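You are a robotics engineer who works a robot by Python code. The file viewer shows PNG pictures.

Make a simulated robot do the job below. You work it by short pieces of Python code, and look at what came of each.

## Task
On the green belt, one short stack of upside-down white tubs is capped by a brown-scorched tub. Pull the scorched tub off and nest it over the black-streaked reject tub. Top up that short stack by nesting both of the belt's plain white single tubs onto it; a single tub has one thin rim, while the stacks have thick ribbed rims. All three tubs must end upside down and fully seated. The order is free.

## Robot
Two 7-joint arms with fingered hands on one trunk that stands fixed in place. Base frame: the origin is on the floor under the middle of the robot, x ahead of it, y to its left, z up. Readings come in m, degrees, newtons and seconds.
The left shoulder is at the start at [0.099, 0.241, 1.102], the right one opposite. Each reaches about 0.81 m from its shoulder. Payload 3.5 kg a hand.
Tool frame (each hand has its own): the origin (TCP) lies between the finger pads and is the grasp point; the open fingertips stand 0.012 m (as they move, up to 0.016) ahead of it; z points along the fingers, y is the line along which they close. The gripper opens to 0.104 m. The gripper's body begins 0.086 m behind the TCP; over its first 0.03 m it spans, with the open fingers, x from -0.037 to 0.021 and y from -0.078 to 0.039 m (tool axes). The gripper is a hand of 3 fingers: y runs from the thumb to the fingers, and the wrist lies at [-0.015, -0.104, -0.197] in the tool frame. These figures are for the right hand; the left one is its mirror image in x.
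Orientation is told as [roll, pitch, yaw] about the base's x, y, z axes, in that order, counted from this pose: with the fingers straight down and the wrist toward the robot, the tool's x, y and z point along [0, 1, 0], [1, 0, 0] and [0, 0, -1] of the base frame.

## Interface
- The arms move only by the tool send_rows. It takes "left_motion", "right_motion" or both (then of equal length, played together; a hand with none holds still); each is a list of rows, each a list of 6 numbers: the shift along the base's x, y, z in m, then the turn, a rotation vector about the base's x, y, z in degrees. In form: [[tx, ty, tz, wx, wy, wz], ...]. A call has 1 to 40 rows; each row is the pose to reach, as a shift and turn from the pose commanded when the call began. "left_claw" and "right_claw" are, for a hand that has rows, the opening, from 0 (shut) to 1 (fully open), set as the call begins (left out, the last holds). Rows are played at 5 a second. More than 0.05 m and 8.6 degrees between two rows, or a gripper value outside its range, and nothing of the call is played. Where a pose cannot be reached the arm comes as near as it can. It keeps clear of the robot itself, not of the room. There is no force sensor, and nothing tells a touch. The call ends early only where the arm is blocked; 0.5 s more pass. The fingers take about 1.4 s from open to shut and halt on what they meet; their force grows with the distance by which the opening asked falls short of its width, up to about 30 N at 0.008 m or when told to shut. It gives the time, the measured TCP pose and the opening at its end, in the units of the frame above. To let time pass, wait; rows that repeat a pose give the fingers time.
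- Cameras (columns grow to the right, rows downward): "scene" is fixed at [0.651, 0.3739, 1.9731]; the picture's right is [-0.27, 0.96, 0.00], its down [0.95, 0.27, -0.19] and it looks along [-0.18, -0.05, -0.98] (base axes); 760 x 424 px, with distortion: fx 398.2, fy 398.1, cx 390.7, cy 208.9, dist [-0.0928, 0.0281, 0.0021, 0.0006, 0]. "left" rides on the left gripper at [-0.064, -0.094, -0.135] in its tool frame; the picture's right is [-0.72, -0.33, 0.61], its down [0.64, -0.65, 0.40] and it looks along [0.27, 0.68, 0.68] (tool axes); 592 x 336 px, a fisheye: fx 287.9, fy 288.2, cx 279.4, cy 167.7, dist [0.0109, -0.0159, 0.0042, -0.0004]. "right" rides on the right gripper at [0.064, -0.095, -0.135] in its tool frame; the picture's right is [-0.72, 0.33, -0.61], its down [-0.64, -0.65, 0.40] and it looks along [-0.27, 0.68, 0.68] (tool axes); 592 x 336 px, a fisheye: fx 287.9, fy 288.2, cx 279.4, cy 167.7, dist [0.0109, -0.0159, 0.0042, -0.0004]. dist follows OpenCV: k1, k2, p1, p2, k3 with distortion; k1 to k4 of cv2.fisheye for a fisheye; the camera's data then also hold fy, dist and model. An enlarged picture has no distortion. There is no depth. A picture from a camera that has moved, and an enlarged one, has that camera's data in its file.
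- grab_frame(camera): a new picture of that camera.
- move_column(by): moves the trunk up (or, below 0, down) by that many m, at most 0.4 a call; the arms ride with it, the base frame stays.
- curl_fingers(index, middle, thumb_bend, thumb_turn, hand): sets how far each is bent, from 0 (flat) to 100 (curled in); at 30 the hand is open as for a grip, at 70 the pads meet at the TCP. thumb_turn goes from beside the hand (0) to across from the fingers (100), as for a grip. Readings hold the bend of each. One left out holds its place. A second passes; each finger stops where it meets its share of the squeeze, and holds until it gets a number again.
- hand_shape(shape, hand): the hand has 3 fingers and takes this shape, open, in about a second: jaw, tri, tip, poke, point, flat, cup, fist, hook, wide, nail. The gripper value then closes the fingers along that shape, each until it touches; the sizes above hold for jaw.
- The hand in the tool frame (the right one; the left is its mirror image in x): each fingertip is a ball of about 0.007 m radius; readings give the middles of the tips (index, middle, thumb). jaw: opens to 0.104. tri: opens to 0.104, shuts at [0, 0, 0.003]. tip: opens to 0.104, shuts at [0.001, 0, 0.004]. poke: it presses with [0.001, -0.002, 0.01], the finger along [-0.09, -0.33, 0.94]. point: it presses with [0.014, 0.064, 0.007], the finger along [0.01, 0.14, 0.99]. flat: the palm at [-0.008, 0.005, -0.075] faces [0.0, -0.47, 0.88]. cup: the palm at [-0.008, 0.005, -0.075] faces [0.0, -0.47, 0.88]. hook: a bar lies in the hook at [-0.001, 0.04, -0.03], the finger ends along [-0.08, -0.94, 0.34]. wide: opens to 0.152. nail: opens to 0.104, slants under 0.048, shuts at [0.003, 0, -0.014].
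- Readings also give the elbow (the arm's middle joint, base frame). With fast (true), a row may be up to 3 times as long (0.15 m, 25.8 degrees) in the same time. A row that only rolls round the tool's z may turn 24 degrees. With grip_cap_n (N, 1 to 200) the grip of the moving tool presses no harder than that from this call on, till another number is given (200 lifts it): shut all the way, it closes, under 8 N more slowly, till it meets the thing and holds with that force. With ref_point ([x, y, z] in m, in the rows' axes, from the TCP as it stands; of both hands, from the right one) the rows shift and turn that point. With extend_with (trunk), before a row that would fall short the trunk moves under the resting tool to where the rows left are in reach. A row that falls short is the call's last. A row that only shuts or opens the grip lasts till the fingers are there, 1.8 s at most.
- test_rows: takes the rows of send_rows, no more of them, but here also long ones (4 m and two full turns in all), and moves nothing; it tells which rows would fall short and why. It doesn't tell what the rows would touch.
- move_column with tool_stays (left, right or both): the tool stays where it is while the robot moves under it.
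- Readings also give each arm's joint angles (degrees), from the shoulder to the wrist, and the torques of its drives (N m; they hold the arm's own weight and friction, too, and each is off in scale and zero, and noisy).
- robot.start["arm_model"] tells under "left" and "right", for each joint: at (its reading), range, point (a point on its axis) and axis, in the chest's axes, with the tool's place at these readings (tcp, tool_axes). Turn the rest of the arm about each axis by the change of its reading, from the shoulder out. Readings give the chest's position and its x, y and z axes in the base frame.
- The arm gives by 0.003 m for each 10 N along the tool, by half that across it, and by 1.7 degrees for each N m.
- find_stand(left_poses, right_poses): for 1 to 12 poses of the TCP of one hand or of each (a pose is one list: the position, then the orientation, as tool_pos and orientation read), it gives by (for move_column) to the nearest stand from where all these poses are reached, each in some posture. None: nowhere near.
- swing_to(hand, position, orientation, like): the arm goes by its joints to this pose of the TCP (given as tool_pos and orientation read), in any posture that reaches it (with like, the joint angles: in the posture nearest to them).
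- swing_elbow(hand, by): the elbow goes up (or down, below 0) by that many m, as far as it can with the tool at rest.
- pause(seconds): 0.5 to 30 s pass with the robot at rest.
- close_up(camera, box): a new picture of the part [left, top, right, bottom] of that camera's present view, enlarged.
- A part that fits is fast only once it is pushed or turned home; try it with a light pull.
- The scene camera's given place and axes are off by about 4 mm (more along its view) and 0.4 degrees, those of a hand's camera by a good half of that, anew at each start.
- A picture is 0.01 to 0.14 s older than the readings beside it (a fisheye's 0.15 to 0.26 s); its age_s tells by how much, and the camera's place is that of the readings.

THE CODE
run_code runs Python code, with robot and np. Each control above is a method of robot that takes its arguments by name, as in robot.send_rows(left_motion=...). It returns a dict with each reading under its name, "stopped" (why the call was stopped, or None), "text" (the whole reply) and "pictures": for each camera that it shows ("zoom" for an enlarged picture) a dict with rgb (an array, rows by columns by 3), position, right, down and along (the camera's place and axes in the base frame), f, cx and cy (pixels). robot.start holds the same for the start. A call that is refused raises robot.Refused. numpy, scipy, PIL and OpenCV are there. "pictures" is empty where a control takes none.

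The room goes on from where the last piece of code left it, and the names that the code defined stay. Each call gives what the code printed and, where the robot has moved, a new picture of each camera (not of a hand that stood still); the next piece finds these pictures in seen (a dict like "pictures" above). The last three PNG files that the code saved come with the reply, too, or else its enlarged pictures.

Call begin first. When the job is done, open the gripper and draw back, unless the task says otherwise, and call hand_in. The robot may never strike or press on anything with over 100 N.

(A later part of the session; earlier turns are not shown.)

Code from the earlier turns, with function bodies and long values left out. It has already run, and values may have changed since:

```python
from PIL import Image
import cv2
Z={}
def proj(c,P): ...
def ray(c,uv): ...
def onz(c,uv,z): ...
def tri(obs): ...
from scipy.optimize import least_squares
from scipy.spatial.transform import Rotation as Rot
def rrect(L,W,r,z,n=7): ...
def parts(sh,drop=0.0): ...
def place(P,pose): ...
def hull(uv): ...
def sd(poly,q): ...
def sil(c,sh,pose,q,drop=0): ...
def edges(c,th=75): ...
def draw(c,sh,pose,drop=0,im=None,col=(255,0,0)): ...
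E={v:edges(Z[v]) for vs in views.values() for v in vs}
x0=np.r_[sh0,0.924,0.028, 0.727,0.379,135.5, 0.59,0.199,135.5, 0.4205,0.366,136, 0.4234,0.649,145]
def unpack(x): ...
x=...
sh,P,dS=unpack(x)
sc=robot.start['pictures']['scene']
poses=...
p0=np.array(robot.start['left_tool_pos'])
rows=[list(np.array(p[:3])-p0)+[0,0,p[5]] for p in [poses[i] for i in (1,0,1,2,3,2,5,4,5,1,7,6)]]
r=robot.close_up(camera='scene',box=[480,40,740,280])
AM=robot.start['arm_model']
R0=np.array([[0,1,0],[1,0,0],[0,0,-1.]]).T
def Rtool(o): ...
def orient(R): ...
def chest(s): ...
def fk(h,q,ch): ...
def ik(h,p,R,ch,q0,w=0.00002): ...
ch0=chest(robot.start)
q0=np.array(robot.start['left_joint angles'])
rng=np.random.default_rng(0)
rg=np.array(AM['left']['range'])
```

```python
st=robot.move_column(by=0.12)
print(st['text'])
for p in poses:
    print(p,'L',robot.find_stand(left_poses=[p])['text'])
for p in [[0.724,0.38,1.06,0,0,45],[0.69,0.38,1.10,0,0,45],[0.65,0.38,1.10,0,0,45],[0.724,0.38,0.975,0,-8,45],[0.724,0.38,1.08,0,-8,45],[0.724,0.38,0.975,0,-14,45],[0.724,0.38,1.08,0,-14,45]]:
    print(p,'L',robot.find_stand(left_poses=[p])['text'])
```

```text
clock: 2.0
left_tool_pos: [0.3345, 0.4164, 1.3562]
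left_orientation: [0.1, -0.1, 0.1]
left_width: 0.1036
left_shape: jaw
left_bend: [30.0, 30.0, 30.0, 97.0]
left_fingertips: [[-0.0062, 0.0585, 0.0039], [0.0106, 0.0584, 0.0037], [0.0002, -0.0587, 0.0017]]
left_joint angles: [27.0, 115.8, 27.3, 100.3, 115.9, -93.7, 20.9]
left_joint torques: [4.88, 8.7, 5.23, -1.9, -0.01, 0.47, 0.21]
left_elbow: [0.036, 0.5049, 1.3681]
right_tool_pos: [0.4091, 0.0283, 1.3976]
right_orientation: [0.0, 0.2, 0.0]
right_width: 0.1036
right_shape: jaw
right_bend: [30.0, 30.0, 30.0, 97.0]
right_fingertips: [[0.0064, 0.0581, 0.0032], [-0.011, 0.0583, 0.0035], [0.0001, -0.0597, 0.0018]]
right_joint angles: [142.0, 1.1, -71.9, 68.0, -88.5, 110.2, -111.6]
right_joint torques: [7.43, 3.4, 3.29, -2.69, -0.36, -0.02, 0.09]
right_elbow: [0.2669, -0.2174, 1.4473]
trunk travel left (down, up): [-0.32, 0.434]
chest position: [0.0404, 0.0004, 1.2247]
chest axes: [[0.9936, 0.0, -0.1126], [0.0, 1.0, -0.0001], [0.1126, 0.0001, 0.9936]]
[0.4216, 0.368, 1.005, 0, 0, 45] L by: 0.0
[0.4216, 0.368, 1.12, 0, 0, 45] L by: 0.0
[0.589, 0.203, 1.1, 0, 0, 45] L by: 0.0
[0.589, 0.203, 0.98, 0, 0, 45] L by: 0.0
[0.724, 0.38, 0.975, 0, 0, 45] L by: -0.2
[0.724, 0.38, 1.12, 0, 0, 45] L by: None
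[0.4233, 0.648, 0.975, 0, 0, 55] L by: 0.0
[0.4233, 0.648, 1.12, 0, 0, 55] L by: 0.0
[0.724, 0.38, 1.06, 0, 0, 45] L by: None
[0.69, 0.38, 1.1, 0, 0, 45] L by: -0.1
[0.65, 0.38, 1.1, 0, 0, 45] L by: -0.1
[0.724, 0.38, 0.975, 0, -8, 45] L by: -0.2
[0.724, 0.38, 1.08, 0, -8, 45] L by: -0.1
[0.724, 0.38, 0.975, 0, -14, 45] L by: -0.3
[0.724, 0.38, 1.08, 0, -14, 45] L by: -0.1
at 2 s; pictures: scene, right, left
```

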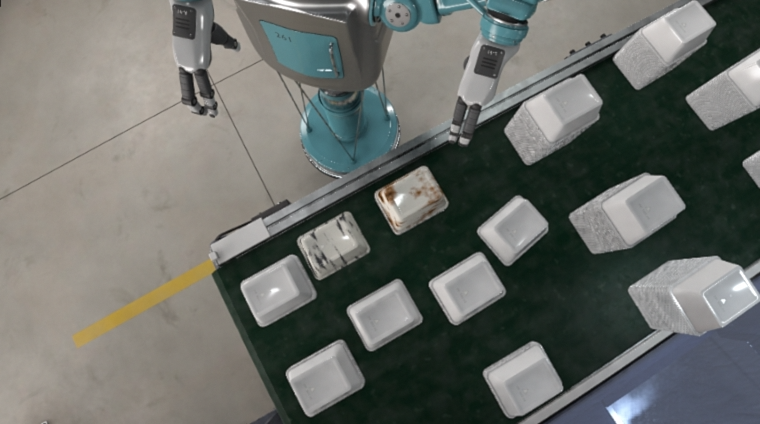

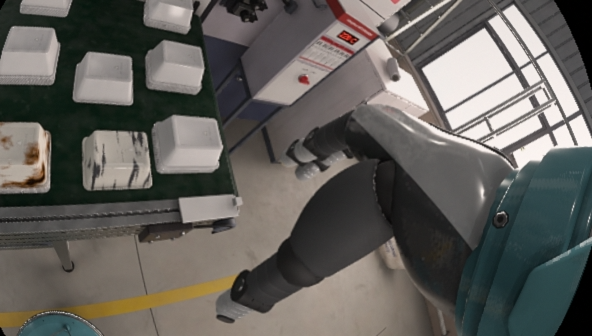

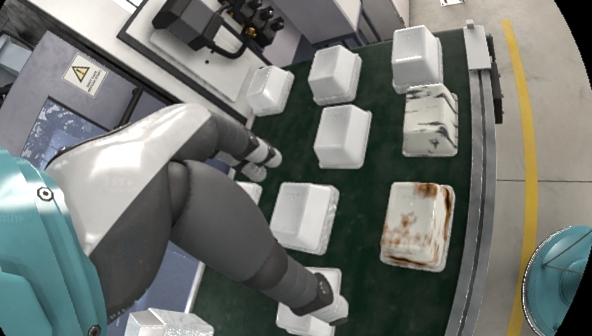

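```python
ch1=chest(st)
def swivel_scan(h,p,o,ch,n=30):
    rg=np.array(AM[h]['range']);out=[]
    for k in range(n):
        q,e=ik(h,np.array(p),Rtool(o),ch,rng.uniform(rg[:,0],rg[:,1]))
        if e<0.002: out.append((q,fk(h,q,ch)[2][3]))
    out.sort(key=lambda a:a[1][2]);return out
for p in [poses[1],poses[0],poses[2],poses[3]]:
    print(p)
    for q,e in swivel_scan('left',p[:3],p[3:],ch1,16): print('  ',np.round(q),e)
p0=np.array(st['left_tool_pos'])
rows=[list(np.array(p[:3])-p0)+[0,0,p[5]] for p in [poses[i] for i in (1,0,1,2,3,2,1,7,6)]]
print(robot.test_rows(left_motion=rows)['text'])
```

```text
[0.4216, 0.368, 1.12, 0, 0, 45]
   [ 103.   73.  -76.  130.   66. -110.   92.] [0.1753 0.5205 1.2419]
   [ 131.   72. -108.  130.   71. -101.   96.] [0.1616 0.5201 1.2822]
   [ 150.   69. -130.  130. -106.   94.  -82.] [0.1515 0.5143 1.3158]
   [ 162.   64. -145.  130.   77.  -86.  100.] [0.1425 0.5036 1.349 ]
   [ 162.   63. -145.  130. -103.   86.  -80.] [0.1426 0.5034 1.3493]
   [ -5. 133.  14. 130.  84. -68. 103.] [0.1277 0.4574 1.4234]
   [ -2. 145.   5. 130. -92.  54. -76.] [0.1243 0.4118 1.4643]
   [ -2. 145.   5. 130.  88. -54. 104.] [0.1242 0.4118 1.4643]
   [ -2. 145.   5. 130.  88. -54. 104.] [0.1241 0.4118 1.4643]
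   [ -2. 145.   5. 130.  88. -54. 104.] [0.1241 0.4118 1.4643]
[0.4216, 0.368, 1.005, 0, 0, 45]
   [  35.  -11.   21.  133.  -37. -113.   -4.] [0.2241 0.1921 0.9723]
   [  35.  -11.   21.  133.  -37. -113.   -4.] [0.2242 0.1921 0.9723]
   [  35.  -11.   21.  133.  -37. -113.   -4.] [0.2242 0.1921 0.9723]
   [  39.  -21.   28.  133.  -44. -106.  -13.] [0.2366 0.1455 0.9953]
   [  39.  -21.   28.  133.  -44. -106.  -13.] [0.2366 0.1455 0.9953]
   [ 39. -21.  28. 133. 136. 106. 167.] [0.2367 0.1455 0.9954]
   [ 39. -21.  28. 133. 136. 106. 167.] [0.2368 0.1455 0.9954]
   [  38.   62.  -26.  133.   37. -113.   83.] [0.1624 0.5001 1.1034]
   [ 107.   75. -107.  133.   52.  -93.  104.] [0.1664 0.5244 1.2344]
   [-31. 120.  24. 133.  58. -74. 117.] [0.1802 0.4958 1.3338]
   [-23. 142.   5. 133.  61. -53. 131.] [0.203  0.4236 1.4174]
   [-23. 145.   3. 133.  61. -51. 133.] [0.2061 0.4126 1.425 ]
[0.589, 0.203, 1.1, 0, 0, 45]
   [  63.  -18.    1.   87.  135.  113. -153.] [0.3169 0.1497 1.0898]
   [  64.  -21.    5.   87.  -49. -110.   25.] [0.3131 0.1355 1.093 ]
   [  64.  -21.    5.   87.  -50. -110.   25.] [0.313  0.135  1.0931]
   [  64.  -21.    5.   87.  130.  110. -155.] [0.313  0.1349 1.0933]
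   [  92.   26.  -69.   87.   45. -113.   89.] [0.3423 0.3509 1.2104]
   [  92.   26.  -69.   87.   45. -113.   89.] [0.3423 0.3509 1.2104]
   [  92.   26.  -69.   87.   45. -113.   89.] [0.3423 0.3509 1.2104]
   [ 106.   29.  -89.   87. -119.  102.  -83.] [0.335  0.3605 1.2672]
   [ 121.   26. -112.   87. -104.   89.  -77.] [0.3224 0.3502 1.3279]
   [ 127.   23. -121.   87.  -98.   82.  -76.] [0.3156 0.3386 1.353 ]
   [ 140.   12. -145.   87.  -79.   64.  -77.] [0.294  0.2858 1.4099]
[0.589, 0.203, 0.98, 0, 0, 45]
   [  48.   -8.  -10.   88.  -32. -106.   42.] [0.2795 0.1921 1.0191]
   [  54.    8.  -29.   88.   -7. -112.   61.] [0.2988 0.269  1.0378]
   [  55.   10.  -33.   88.   -3. -112.   64.] [0.3019 0.2797 1.0439]
   [  65.   21.  -51.   88. -162.  110.  -99.] [0.3175 0.3282 1.0883]
   [ 102.   28. -107.   88.   60.  -87.  109.] [0.3396 0.3564 1.2429]
   [ 109.   25. -117.   88. -114.   81.  -68.] [0.3402 0.3467 1.2696]
left hand would fall short: row 4, 5, 6 (row 4: joint 1, 2 at its end (1 is at the shoulder); short by 0.028 m and 0.0 degrees; another posture of the arm reaches the last pose; with extend_with the robot looks for a place from which the rows are in reach)
left fingertips at the last pose, as now bent (base frame): [[0.461, 0.692, 0.973], [0.447, 0.703, 0.972], [0.389, 0.6, 0.974]]
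at 2 s; pictures: scene
```

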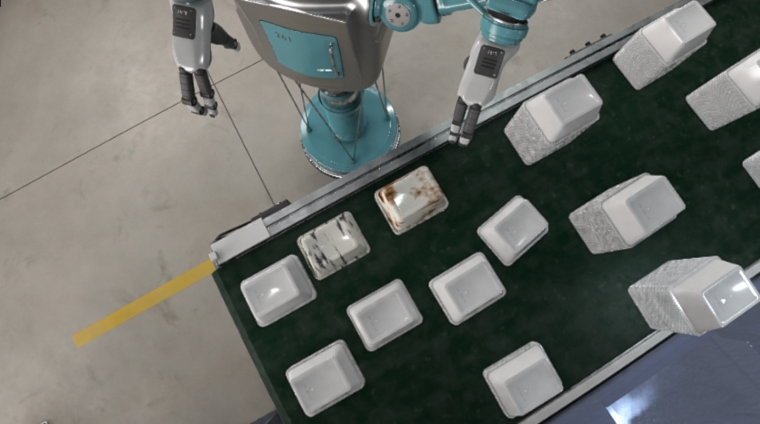

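```python
cmd={h:(np.array(st[h+'_tool_pos']),Rtool(st[h+'_orientation'])) for h in ('left','right')}
def mkrows(h,way,step=0.03,astep=6,hold=0):
    p0,Rr=cmd[h];rows=[];pa,Ra=p0,Rr
    for p,o in way:
        p=np.array(p,float);R=Ra if o is None else (o if np.shape(o)==(3,3) else Rtool(o))
        rv=Rot.from_matrix(R@Ra.T).as_rotvec()
        n=max(1,int(np.ceil(max(np.linalg.norm(p-pa)/step,np.degrees(np.linalg.norm(rv))/astep)-1e-6)))
        for i in range(1,n+1):
            Ri=Rot.from_rotvec(rv*i/n).as_matrix()@Ra
            rows.append([float(v) for v in np.r_[pa+(p-pa)*i/n-p0,Rot.from_matrix(Ri@Rr.T).as_rotvec(degrees=True)]])
        pa,Ra=p,R
    return rows+[rows[-1]]*hold,(pa,Ra)
def brief(s,h):
    print('t',s['clock'],'stopped',s['stopped'],h,s[h+'_tool_pos'],s[h+'_orientation'],'w',s[h+'_width'],'q',s[h+'_joint angles'],'elb',s[h+'_elbow'],'tq',s[h+'_joint torques'],'chest',s['chest position'])
def go(h,way,step=0.03,astep=6,hold=0,claw=None,**kw):
    global st
    rows,end=mkrows(h,way,step,astep,hold)
    a={h+'_motion':rows}
    if claw is not None:a[h+'_claw']=claw
    st=robot.send_rows(**a,**kw)
    if st['stopped'] or np.linalg.norm(np.array(st[h+'_tool_pos'])-end[0])>0.006:
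        print(st['text']);sync(h)
    else: cmd[h]=end
    brief(st,h);return st
def sync(h): cmd[h]=(np.array(st[h+'_tool_pos']),Rtool(st[h+'_orientation']))
def test(h,way):
    rows,_=mkrows(h,way,10,400);print(robot.test_rows(**{h+'_motion':rows})['text'])
test('right',[([0.38,-0.08,1.12],[0,0,40])])
test('right',[([0.38,-0.08,1.08],[0,-20,45])])
```

```text
every row is in reach
right fingertips at the last pose, as now bent (base frame): [[0.42, -0.038, 1.119], [0.432, -0.05, 1.118], [0.334, -0.118, 1.12]]
right hand would fall short: row 1 (row 1: joint 4 at its end (1 is at the shoulder); short by 0.061 m and 9.0 degrees; the last pose is in reach with the trunk moved by 0.1 m; with extend_with the robot looks for a place from which the rows are in reach)
right fingertips at the last pose, as now bent (base frame): [[0.415, -0.036, 1.099], [0.428, -0.047, 1.099], [0.341, -0.119, 1.06]]
at 2 s; pictures: scene
```

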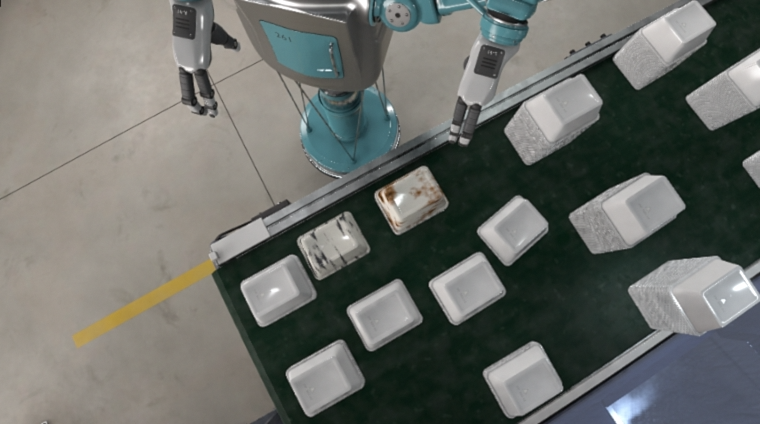

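```python
go('right',[([0.40,-0.08,1.12],[0,0,45])]);
```

```text
t 4.6 stopped None right [0.4004, -0.0806, 1.1239] [-0.2, -0.4, 45.0] w 0.1036 q [111.0, 45.9, -84.0, 129.1, -96.6, 67.8, -136.7] elb [0.2833, -0.4372, 1.283] tq [7.6, -1.81, 4.71, -2.25, -0.2, -0.23, 0.22] chest [0.0402, 0.0004, 1.2234]
at 5 s; pictures: scene, right
```

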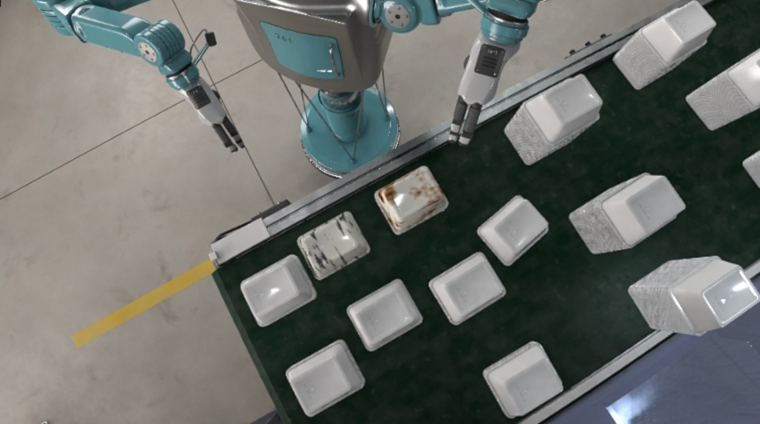

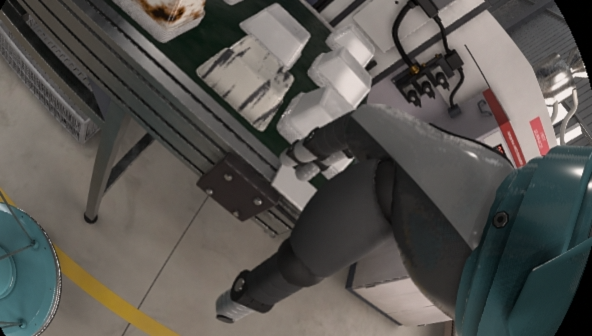

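```python
test('right',[([0.40,-0.08,1.07],[0,0,65])])
q,e=ik('left',np.array([0.4216,0.368,1.24]),Rtool([0,0,45]),ch1,np.array([135,70,-105,120,80,-105,90.]));print(q,e,fk('left',q,ch1)[2][3])
go('right',[([0.40,-0.08,1.07],[0,0,65])]);
st=robot.swing_to(hand='left',position=[0.4216,0.368,1.24],orientation=[0,0,45],like=[float(v) for v in q]);brief(st,'left');cmd['left']=(np.array([0.4216,0.368,1.24]),Rtool([0,0,45]))
```

```text
every row is in reach
right fingertips at the last pose, as now bent (base frame): [[0.419, -0.025, 1.069], [0.435, -0.031, 1.068], [0.375, -0.133, 1.07]]
[ 142.7929   64.9035 -100.2479  116.1195   82.8446 -111.4694   85.7847] 1.7131902619666263e-06 [0.1699 0.5021 1.3299]
t 6.0 stopped None right [0.3998, -0.0791, 1.0728] [-0.3, -0.2, 65.3] w 0.1036 q [101.3, 48.0, -86.2, 125.3, -92.1, 58.0, -165.4] elb [0.2822, -0.4452, 1.2466] tq [7.98, -1.28, 5.07, -0.56, -0.03, -0.35, 0.22] chest [0.0396, 0.0005, 1.2271]
t 9.9 stopped None left [0.4214, 0.3688, 1.2397] [0.1, 0.2, 44.9] w 0.1036 q [141.5, 65.2, -99.1, 116.1, 82.5, -111.8, 85.6] elb [0.1736, 0.5022, 1.3281] tq [9.51, -5.16, 5.93, -1.47, -0.48, 0.02, 0.2] chest [0.0401, 0.0004, 1.2266]
at 10 s; pictures: scene, right, left
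```

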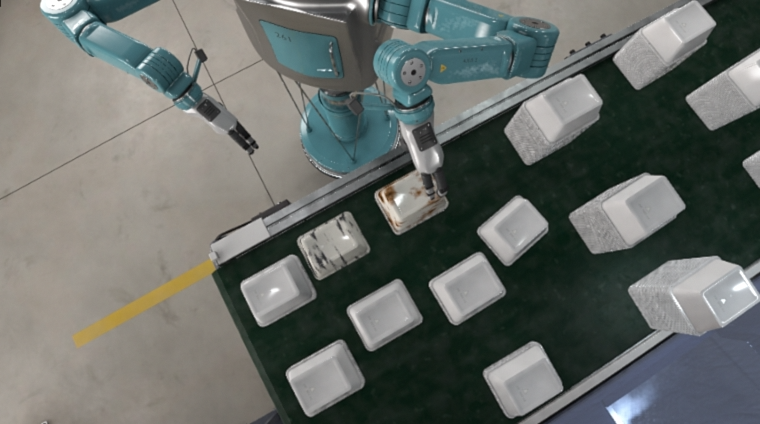

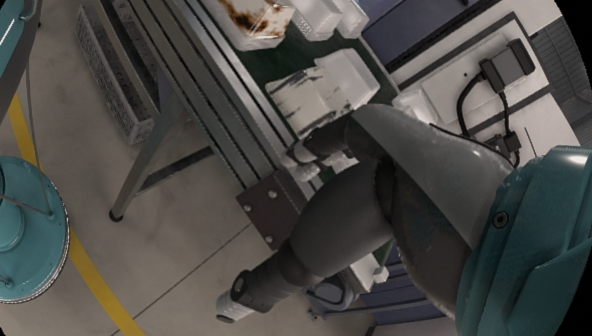

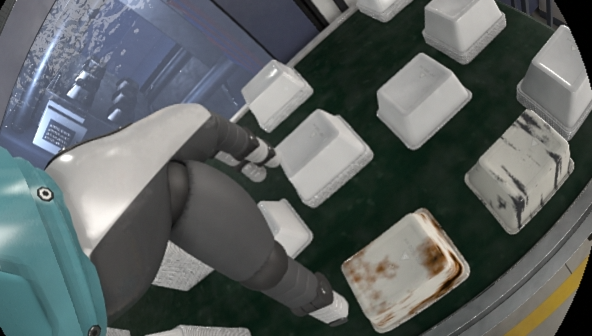

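```python
def box_for(c,pose,m=8,drop=0):
    rim,body=parts(sh,drop);uv=proj(c,place(np.vstack([rim,body]),pose))
    h,w=c['rgb'].shape[:2]
    return [int(max(0,uv[:,0].min()-m)),int(max(0,uv[:,1].min()-m)),int(min(w,uv[:,0].max()+m)),int(min(h,uv[:,1].max()+m))]
def snap(cam,pose,name,drop=0,m=8):
    c=robot.grab_frame(camera=cam)['pictures'][cam]
    z=robot.close_up(camera=cam,box=box_for(c,pose,m,drop))['pictures']['zoom']
    z['cam']=cam;Z[name]=z;E[name]=edges(z);return z
for v in ['A','B','R','S']: Z[v]['cam']='scene'
for v in ['lA','lR','lS','l2']: Z[v]['cam']='left'
for v in ['rA','rR','rS']: Z[v]['cam']='right'
snap('left',P['S'],'lS2',dS);snap('left',P['R'],'lR2');snap('left',P['A'],'lA2')
Rr=Rot.from_rotvec(np.array([1,0,0])*14,degrees=True).as_matrix()@cmd['right'][1]
print(orient(Rr))
test('right',[([0.41,-0.03,1.09],Rr)])
test('left',[([0.4216,0.368,1.12],[0,0,45]),([0.4216,0.368,1.0],None),([0.4216,0.368,1.10],None),([0.589,0.203,1.10],None),([0.589,0.203,0.975],None)])
go('left',[([0.4216,0.368,1.13],[0,0,45])]);
snap('left',P['S'],'lS3',dS);snap('left',P['R'],'lR3');snap('left',P['A'],'lA3');
Image.fromarray(np.vstack([np.hstack([draw(Z['l'+n+k],sh,P[n],dS if n=='S' else 0) for n in 'SRA']) for k in '23'])).save('f1.png')
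```

```text
[  6.0151 -12.6653  64.3319]
every row is in reach
right fingertips at the last pose, as now bent (base frame): [[0.429, 0.024, 1.103], [0.445, 0.018, 1.1], [0.385, -0.081, 1.077]]
every row is in reach
left fingertips at the last pose, as now bent (base frame): [[0.634, 0.24, 0.972], [0.623, 0.252, 0.971], [0.547, 0.161, 0.973]]
t 11.2 stopped None left [0.4216, 0.3657, 1.1303] [0.1, 0.1, 45.0] w 0.1036 q [131.6, 72.0, -106.4, 129.1, 72.1, -102.3, 95.2] elb [0.1639, 0.5183, 1.2861] tq [9.41, -3.61, 6.19, -0.87, -0.4, 0.03, 0.23] chest [0.0392, 0.0009, 1.2256]
at 11 s; pictures: scene, left, f1.png
```

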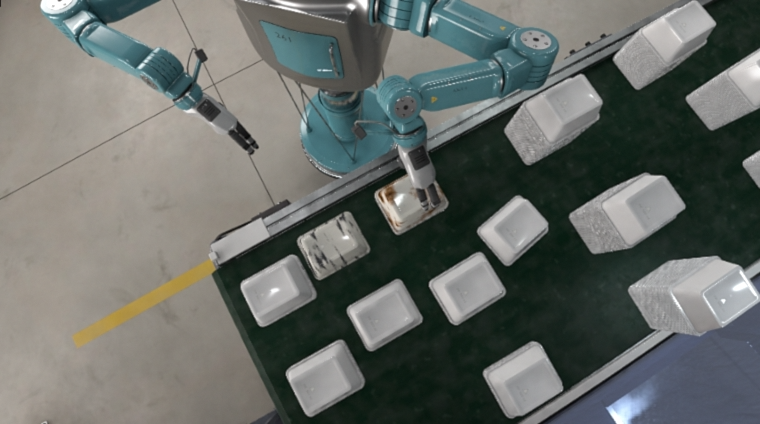

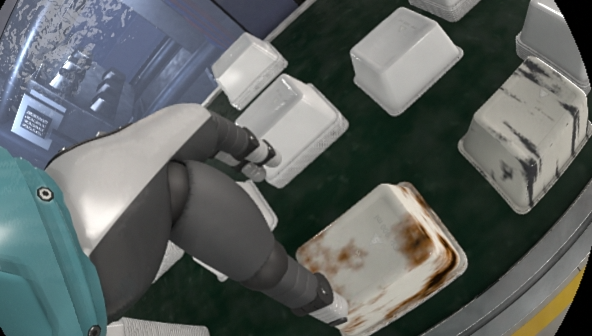

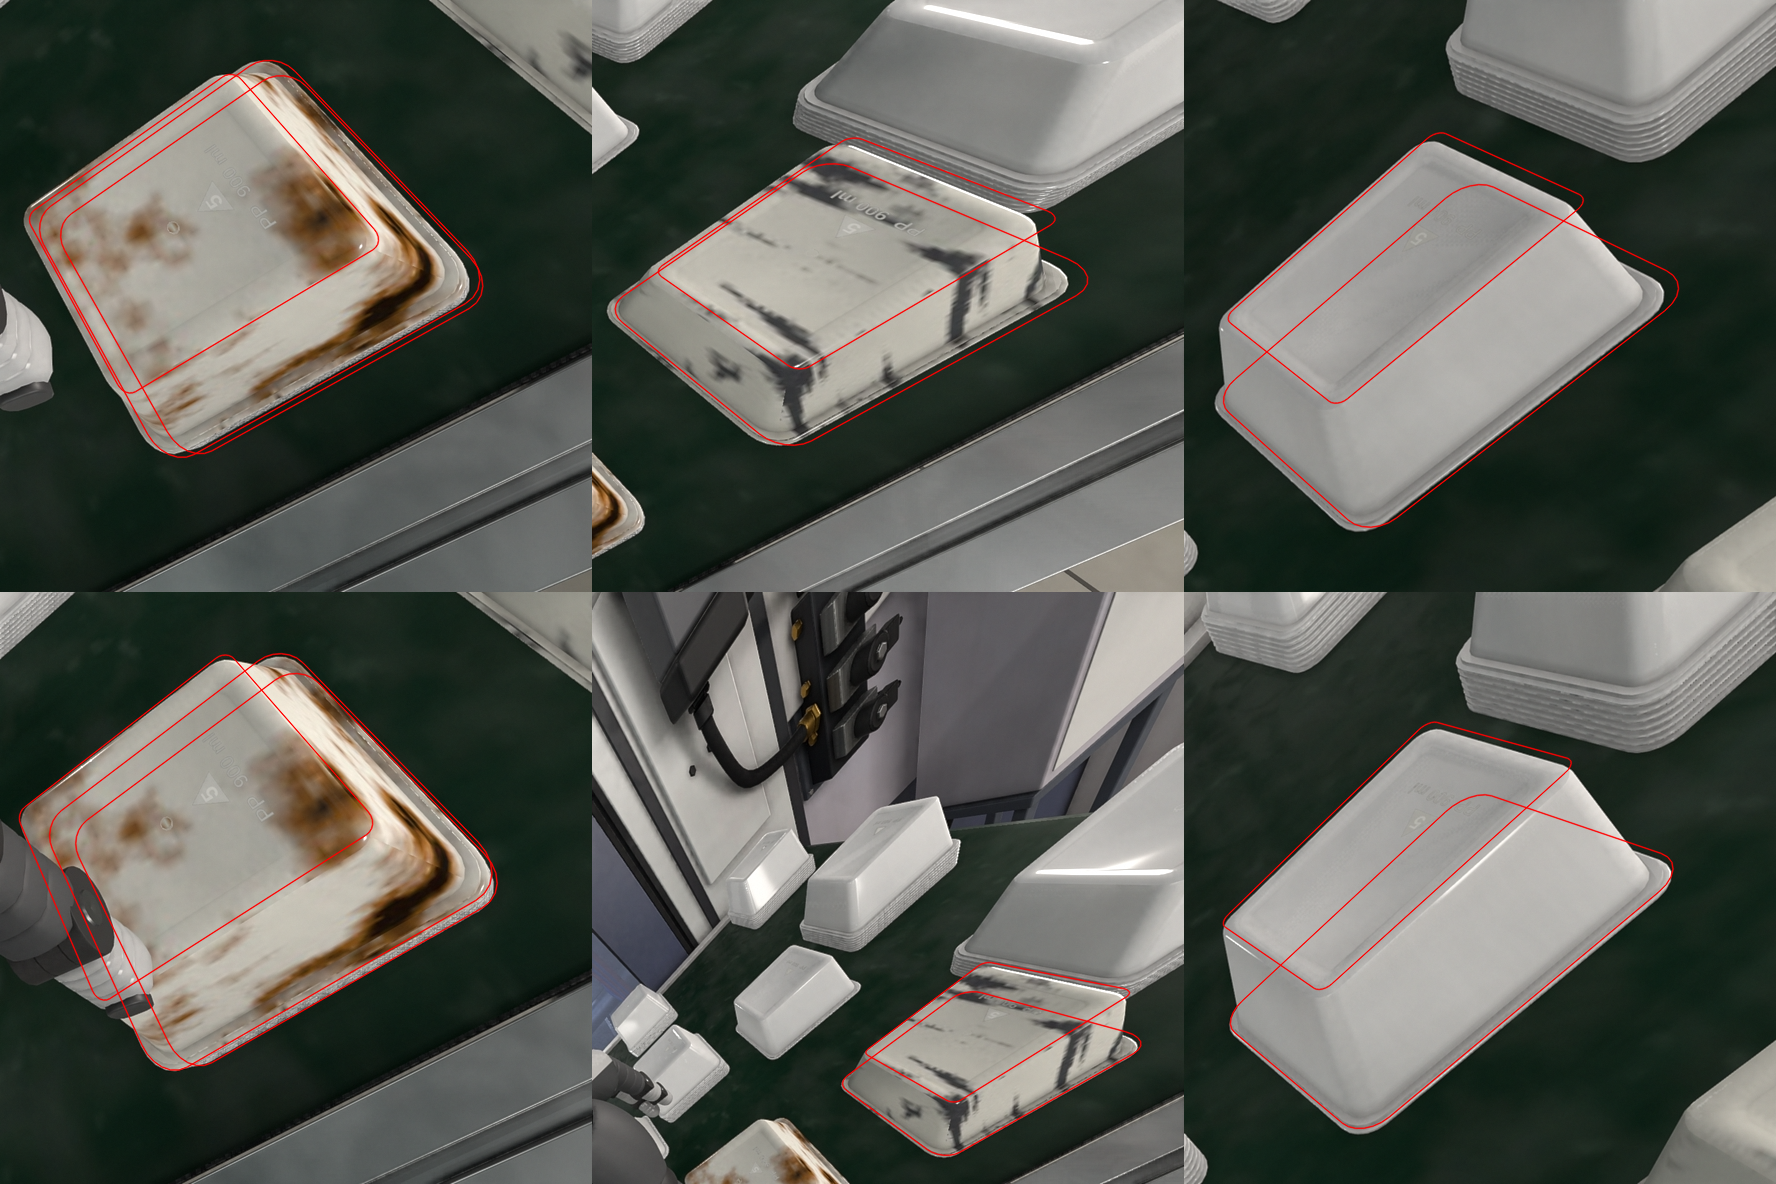

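```python
go('right',[([0.41,-0.03,1.09],Rr)]);
snap('right',P['S'],'rS2',dS);snap('right',P['R'],'rR2')
def corr(c,d):
    B=np.c_[c['right'],c['down'],c['along']]
    o=dict(c);o['position']=c['position']+B@d[:3]
    B2=B@Rot.from_rotvec(d[3:],degrees=True).as_matrix()
    o['right'],o['down'],o['along']=B2.T;return o
views={'A':['A','lA','rA','lA2','lA3'],'R':['R','lR','rR','lR2','lR3','rR2'],'S':['S','lS','rS','lS2','lS3','rS2'],'B':['B','l2']}
def bundle(views,x):
    keys=sorted({(Z[v]['cam'],)+tuple(np.round(Z[v]['position'],4)) for vs in views.values() for v in vs if Z[v]['cam']!='scene'})
    ci={'scene':0,'left':1,'right':2}
    x=np.r_[x[:22],np.zeros(18+6*len(keys))]
    sig=np.r_[[0.003,0.003,0.005,.3,.3,.3],[0.0018]*3,[.2]*3,[0.0018]*3,[.2]*3,([0.0007]*3+[0.1]*3)*len(keys)]
    def cam(v,x):
        c=Z[v];d=x[22+6*ci[c['cam']]:][:6].copy()
        if c['cam']!='scene': d+=x[40+6*keys.index((c['cam'],)+tuple(np.round(c['position'],4))):][:6]
        return corr(c,d)
    for thr in [14,6,3]:
        sh,P,dS=unpack(x);Q={}
        for n,vs in views.items():
            for v in vs:
                d=sil(cam(v,x),sh,P[n],E[v],dS if n=='S' else 0);Q[v]=E[v][abs(d)<thr][::3]
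        def res(x):
            sh,P,dS=unpack(x)
            return np.concatenate([0.4*sil(cam(v,x),sh,P[n],Q[v],dS if n=='S' else 0) for n,vs in views.items() for v in vs]+[(x[[5,7]]-x0[[5,7]])*500,x[22:]/sig])
        s=least_squares(res,x,loss='soft_l1',f_scale=1.5,x_scale=np.r_[[0.001]*10,[0.001,0.001,0.5]*4,sig],max_nfev=6);x=s.x
        print(np.sqrt(np.mean(s.fun**2))/0.4,len(s.fun))
    return x,cam
import time;t=time.time()
xb,camf=bundle(views,x);print(time.time()-t)
sh,P,dS=unpack(xb);print(sh,{k:np.array(v) for k,v in P.items()},dS);print(xb[22:].reshape(-1,6))
CD={'scene':xb[22:28],'left':xb[28:34],'right':xb[34:40]}
Image.fromarray(np.vstack([np.hstack([draw(camf(v,xb),sh,P[v[1]],dS if v[1]=='S' else 0) for v in vs]) for vs in (['lS2','lS3','rS2'],['lR2','lA3','rR2'])])).save('f1.png')
```

```text
t 12.2 stopped None right [0.4095, -0.0297, 1.0917] [6.0, -12.7, 64.5] w 0.1036 q [96.4, 46.4, -82.8, 122.9, -92.5, 46.3, -164.1] elb [0.2883, -0.438, 1.2283] tq [7.19, 0.06, 5.29, -0.17, 0.0, -0.73, 0.13] chest [0.0391, 0.001, 1.2256]
1.7232500000347035 2055
0.8481191121488344 2056
0.6363259043619265 2035
40.90163326263428
[0.1609 0.1265 0.0139 0.1226 0.0882 0.0095 0.0663 0.0072] {'A': array([  0.7241,   0.3804,   0.9245, 135.0594]), 'R': array([  0.589 ,   0.2022,   0.9245, 135.0596]), 'S': array([  0.4201,   0.3682,   0.9517, 135.0666]), 'B': array([  0.4217,   0.6511,   0.9245, 145.1717])} 0.027215773940013184
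[[ 0.0008  0.0013  0.0035  0.1114  0.1236  0.143 ]
 [ 0.0013 -0.0003 -0.0016 -0.2673  0.0627 -0.0338]
 [-0.0001  0.0019 -0.0014 -0.1418  0.1385 -0.3502]
 [-0.0002  0.     -0.0001 -0.0307 -0.073   0.0121]
 [ 0.0001 -0.0001  0.0008 -0.0362 -0.0449 -0.014 ]
 [ 0.0003  0.     -0.001   0.0155  0.2206 -0.0066]
 [ 0.0003  0.      0.0001 -0.0232  0.0462 -0.4231]
 [-0.0003  0.0002 -0.0003 -0.0092 -0.0128  0.1021]]
at 12 s; pictures: scene, right, f1.png
```

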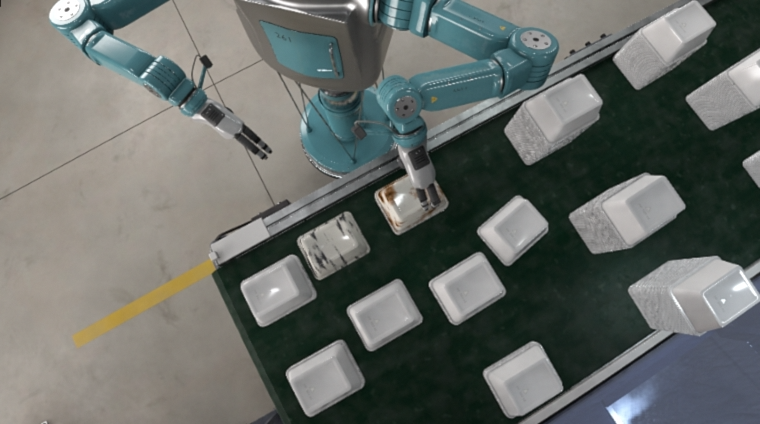

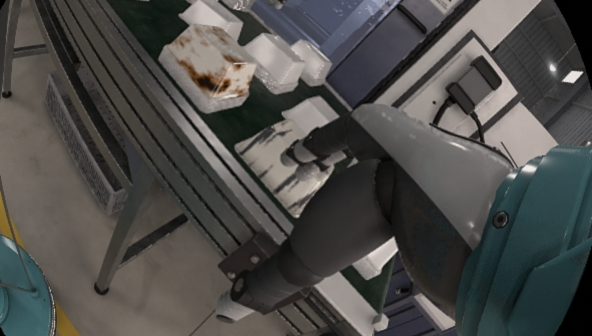

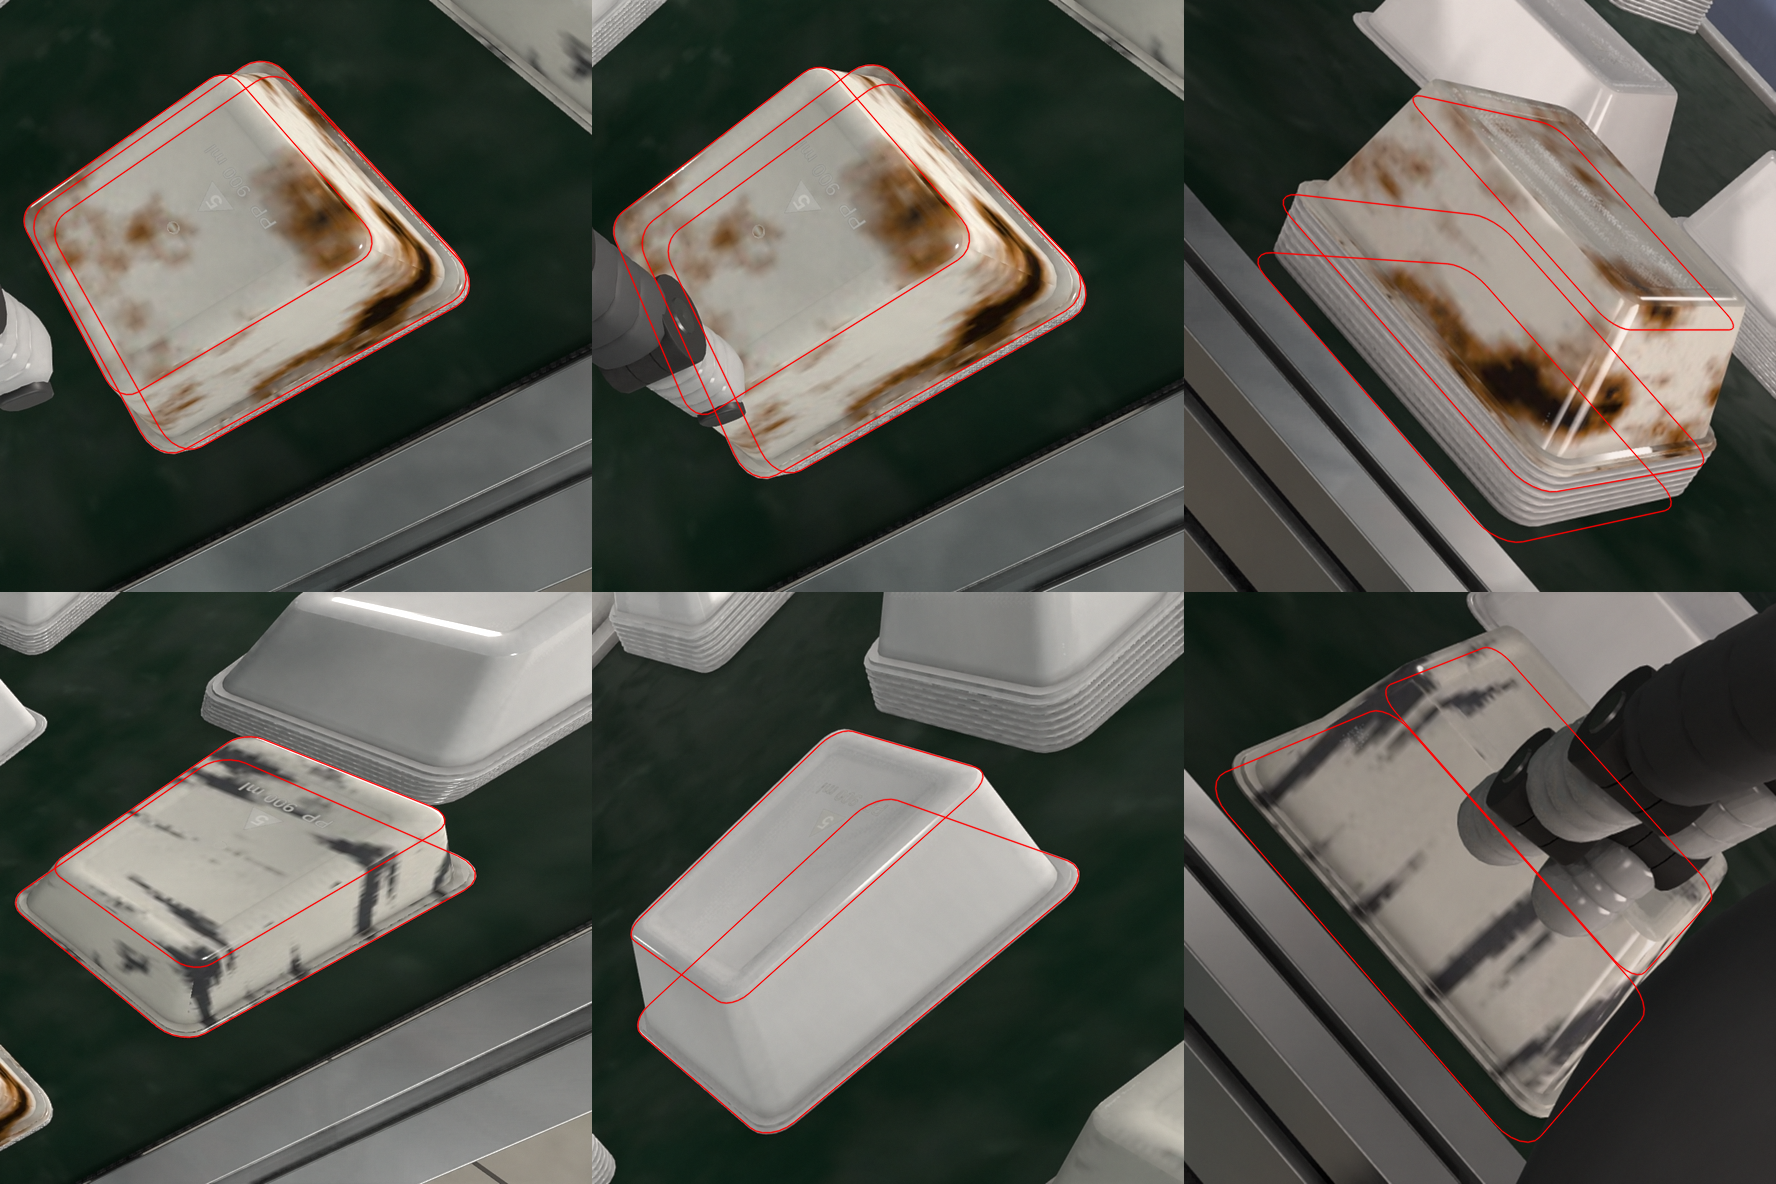

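```python
snap('right',P['S'],'rS2',dS);snap('right',P['R'],'rR2')
def fit2d(v,n,dr):
    c=corr(Z[v],CD[Z[v]['cam']]);best=None
    for dx in range(-30,31,3):
        for dy in range(-30,31,3):
            d=sil(c,sh,P[n],E[v][::2]-[dx,dy],dr);s=np.exp(-(d/3)**2).sum()
            if best is None or s>best[0]:best=(s,dx,dy)
    print(v,best);d=sil(c,sh,P[n],E[v]-best[1:],dr);E[v]=E[v][abs(d)<4]
fit2d('rS2','S',dS);fit2d('rR2','R',0)
ims=[]
for v in ('rS2','rR2'):
    im=draw(corr(Z[v],CD['right']),sh,P[v[1]],dS if v[1]=='S' else 0)
    for u in E[v]: cv2.circle(im,(int(u[0]),int(u[1])),1,(0,255,255),-1)
    ims.append(im)
Image.fromarray(np.hstack(ims)).save('f1.png')
```

```text
rS2 (np.float64(103.87232514251754), 18, -18)
rR2 (np.float64(101.63584029043705), 18, -24)
at 12 s; pictures: f1.png
```

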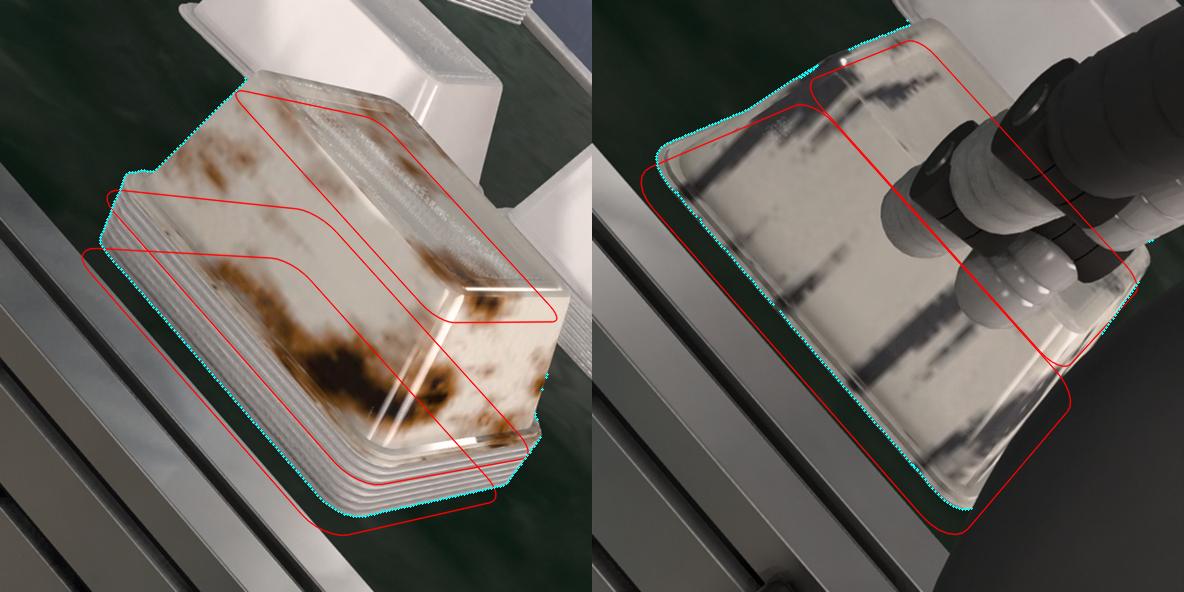

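```python
def bundle(views,x,clean=()):
    keys=sorted({(Z[v]['cam'],)+tuple(np.round(Z[v]['position'],4)) for vs in views.values() for v in vs if Z[v]['cam']!='scene'})
    ci={'scene':0,'left':1,'right':2}
    if len(x)!=40+6*len(keys): x=np.r_[x[:40],np.zeros(6*len(keys))]
    sig=np.r_[[0.003,0.003,0.005,.3,.3,.3],[0.0018]*3,[.2]*3,[0.0018]*3,[.2]*3,([0.0007]*3+[0.1]*3)*len(keys)]
    def cam(v,x):
        c=Z[v];d=x[22+6*ci[c['cam']]:][:6].copy()
        if c['cam']!='scene': d+=x[40+6*keys.index((c['cam'],)+tuple(np.round(c['position'],4))):][:6]
        return corr(c,d)
    for thr in [4,4,3]:
        sh,P,dS=unpack(x);Q={}
        for n,vs in views.items():
            for v in vs:
                d=sil(cam(v,x),sh,P[n],E[v],dS if n=='S' else 0);Q[v]=E[v][abs(d)<(100 if v in clean else thr)][::3]
        def res(x):
            sh,P,dS=unpack(x)
            return np.concatenate([0.4*sil(cam(v,x),sh,P[n],Q[v],dS if n=='S' else 0) for n,vs in views.items() for v in vs]+[(x[[5,7]]-x0[[5,7]])*500,x[22:]/sig])
        s=least_squares(res,x,loss='soft_l1',f_scale=3,x_scale=np.r_[[0.001]*10,[0.001,0.001,0.5]*4,sig],max_nfev=7);x=s.x
        print(np.sqrt(np.mean(s.fun**2))/0.4,len(s.fun))
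    return x,cam
xb,camf=bundle(views,xb,('rS2','rR2'))
sh,P,dS=unpack(xb);print(sh,{k:np.array(v) for k,v in P.items()},dS);print(xb[22:].reshape(-1,6))
CD={'scene':xb[22:28],'left':xb[28:34],'right':xb[34:40]}
Image.fromarray(np.vstack([np.hstack([draw(camf(v,xb),sh,P[v[1]],dS if v[1]=='S' else 0) for v in vs]) for vs in (['lS2','lS3','rS2'],['lR2','lA3','rR2'])])).save('f1.png')
```

```text
0.6369513318201451 2105
0.6369491416154612 2105
0.6208278221971769 2101
[0.1591 0.125  0.0138 0.1212 0.0871 0.0093 0.0655 0.007 ] {'A': array([  0.7199,   0.3808,   0.9309, 134.9862]), 'R': array([  0.5861,   0.2047,   0.9309, 134.9665]), 'S': array([  0.4192,   0.3689,   0.9579, 134.9964]), 'B': array([  0.4211,   0.6488,   0.9309, 145.1079])} 0.02697972037165915
[[ 0.0017  0.0006  0.0092  0.1884  0.1605  0.1938]
 [-0.0009 -0.0006 -0.0017 -0.2298  0.0722  0.0114]
 [-0.0025  0.0004 -0.0021 -0.2539  0.0233 -0.2274]
 [ 0.0001 -0.0002  0.0002 -0.0295 -0.0597  0.0029]
 [-0.0006 -0.0001  0.0003 -0.0257 -0.0825 -0.0125]
 [ 0.0004  0.0002 -0.0008  0.0013  0.1828  0.0124]
 [-0.0004  0.0007  0.0002 -0.1872 -0.0515 -0.1389]
 [ 0.     -0.0006 -0.0005  0.1065  0.0576  0.0751]]
at 12 s; pictures: f1.png
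```

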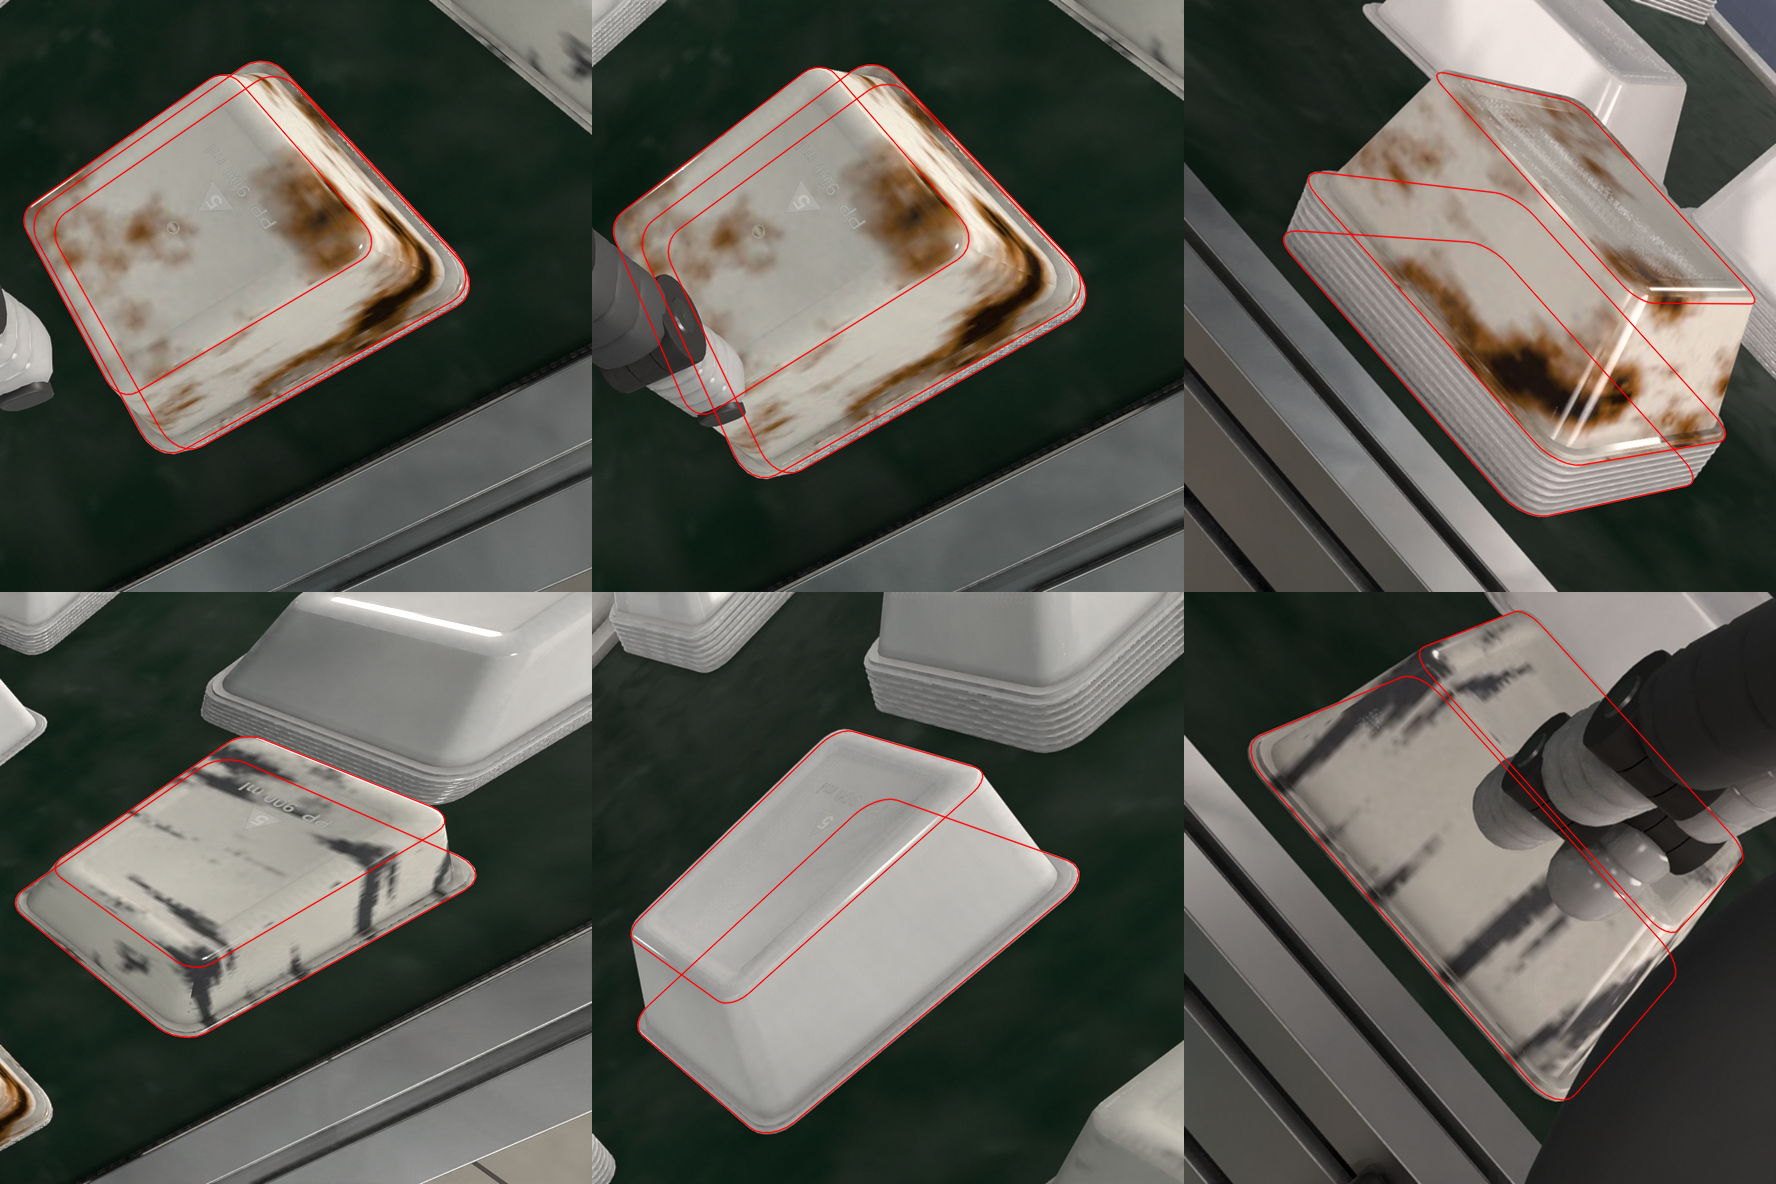

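```python
def tips(s,h='left'):
    return np.array(s[h+'_fingertips'])@Rtool(s[h+'_orientation']).T+s[h+'_tool_pos']
go('left',[([0.4195,0.3688,1.042],[0,0,45])],step=0.02,hold=2);print(tips(st))
def fitpose(vs,pose,drop=0,full=False,thrs=(25,12,6,3)):
    x=np.array(list(pose[:4])+([0,0] if full else []),float)
    cs=[corr(Z[v],CD[Z[v]['cam']]) for v in vs]
    for thr in thrs:
        Q=[E[v][abs(sil(c,sh,x,E[v],drop))<thr] for v,c in zip(vs,cs)]
        s=least_squares(lambda x:np.concatenate([sil(c,sh,x,q,drop) for c,q in zip(cs,Q)]),x,loss='soft_l1',x_scale=[.001,.001,.001,.5]+([.5,.5] if full else []));x=s.x
    print(vs,x,'rms',np.sqrt(np.mean(s.fun**2)).round(2),len(s.fun));return x
snap('left',P['S'],'t1',dS);snap('right',P['S'],'t2',dS,m=20)
fitpose(['t1'],P['S'],dS)
ims=[]
for v in ('t1','t2'):
    c=corr(Z[v],CD[Z[v]['cam']]);im=draw(c,sh,P['S'],dS)
    for u in proj(c,tips(st)): cv2.circle(im,(int(u[0]),int(u[1])),3,(0,255,255),-1)
    ims.append(im)
Image.fromarray(np.hstack(ims)).save('f1.png')
```

```text
t 13.8 stopped None left [0.4199, 0.3669, 1.0423] [0.1, 0.2, 45.0] w 0.1036 q [121.5, 74.2, -114.3, 133.2, 58.9, -93.7, 102.5] elb [0.1646, 0.5243, 1.2613] tq [8.79, -2.53, 6.31, 0.45, -0.51, -0.12, 0.27] chest [0.0404, -0.0005, 1.2278]
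[[0.4656 0.4039 1.0382]
 [0.4537 0.4157 1.0384]
 [0.3782 0.3255 1.0408]]
['t1'] [  0.4181   0.3696   0.9565 134.9704] rms 0.51 325
at 14 s; pictures: scene, left, f1.png
```

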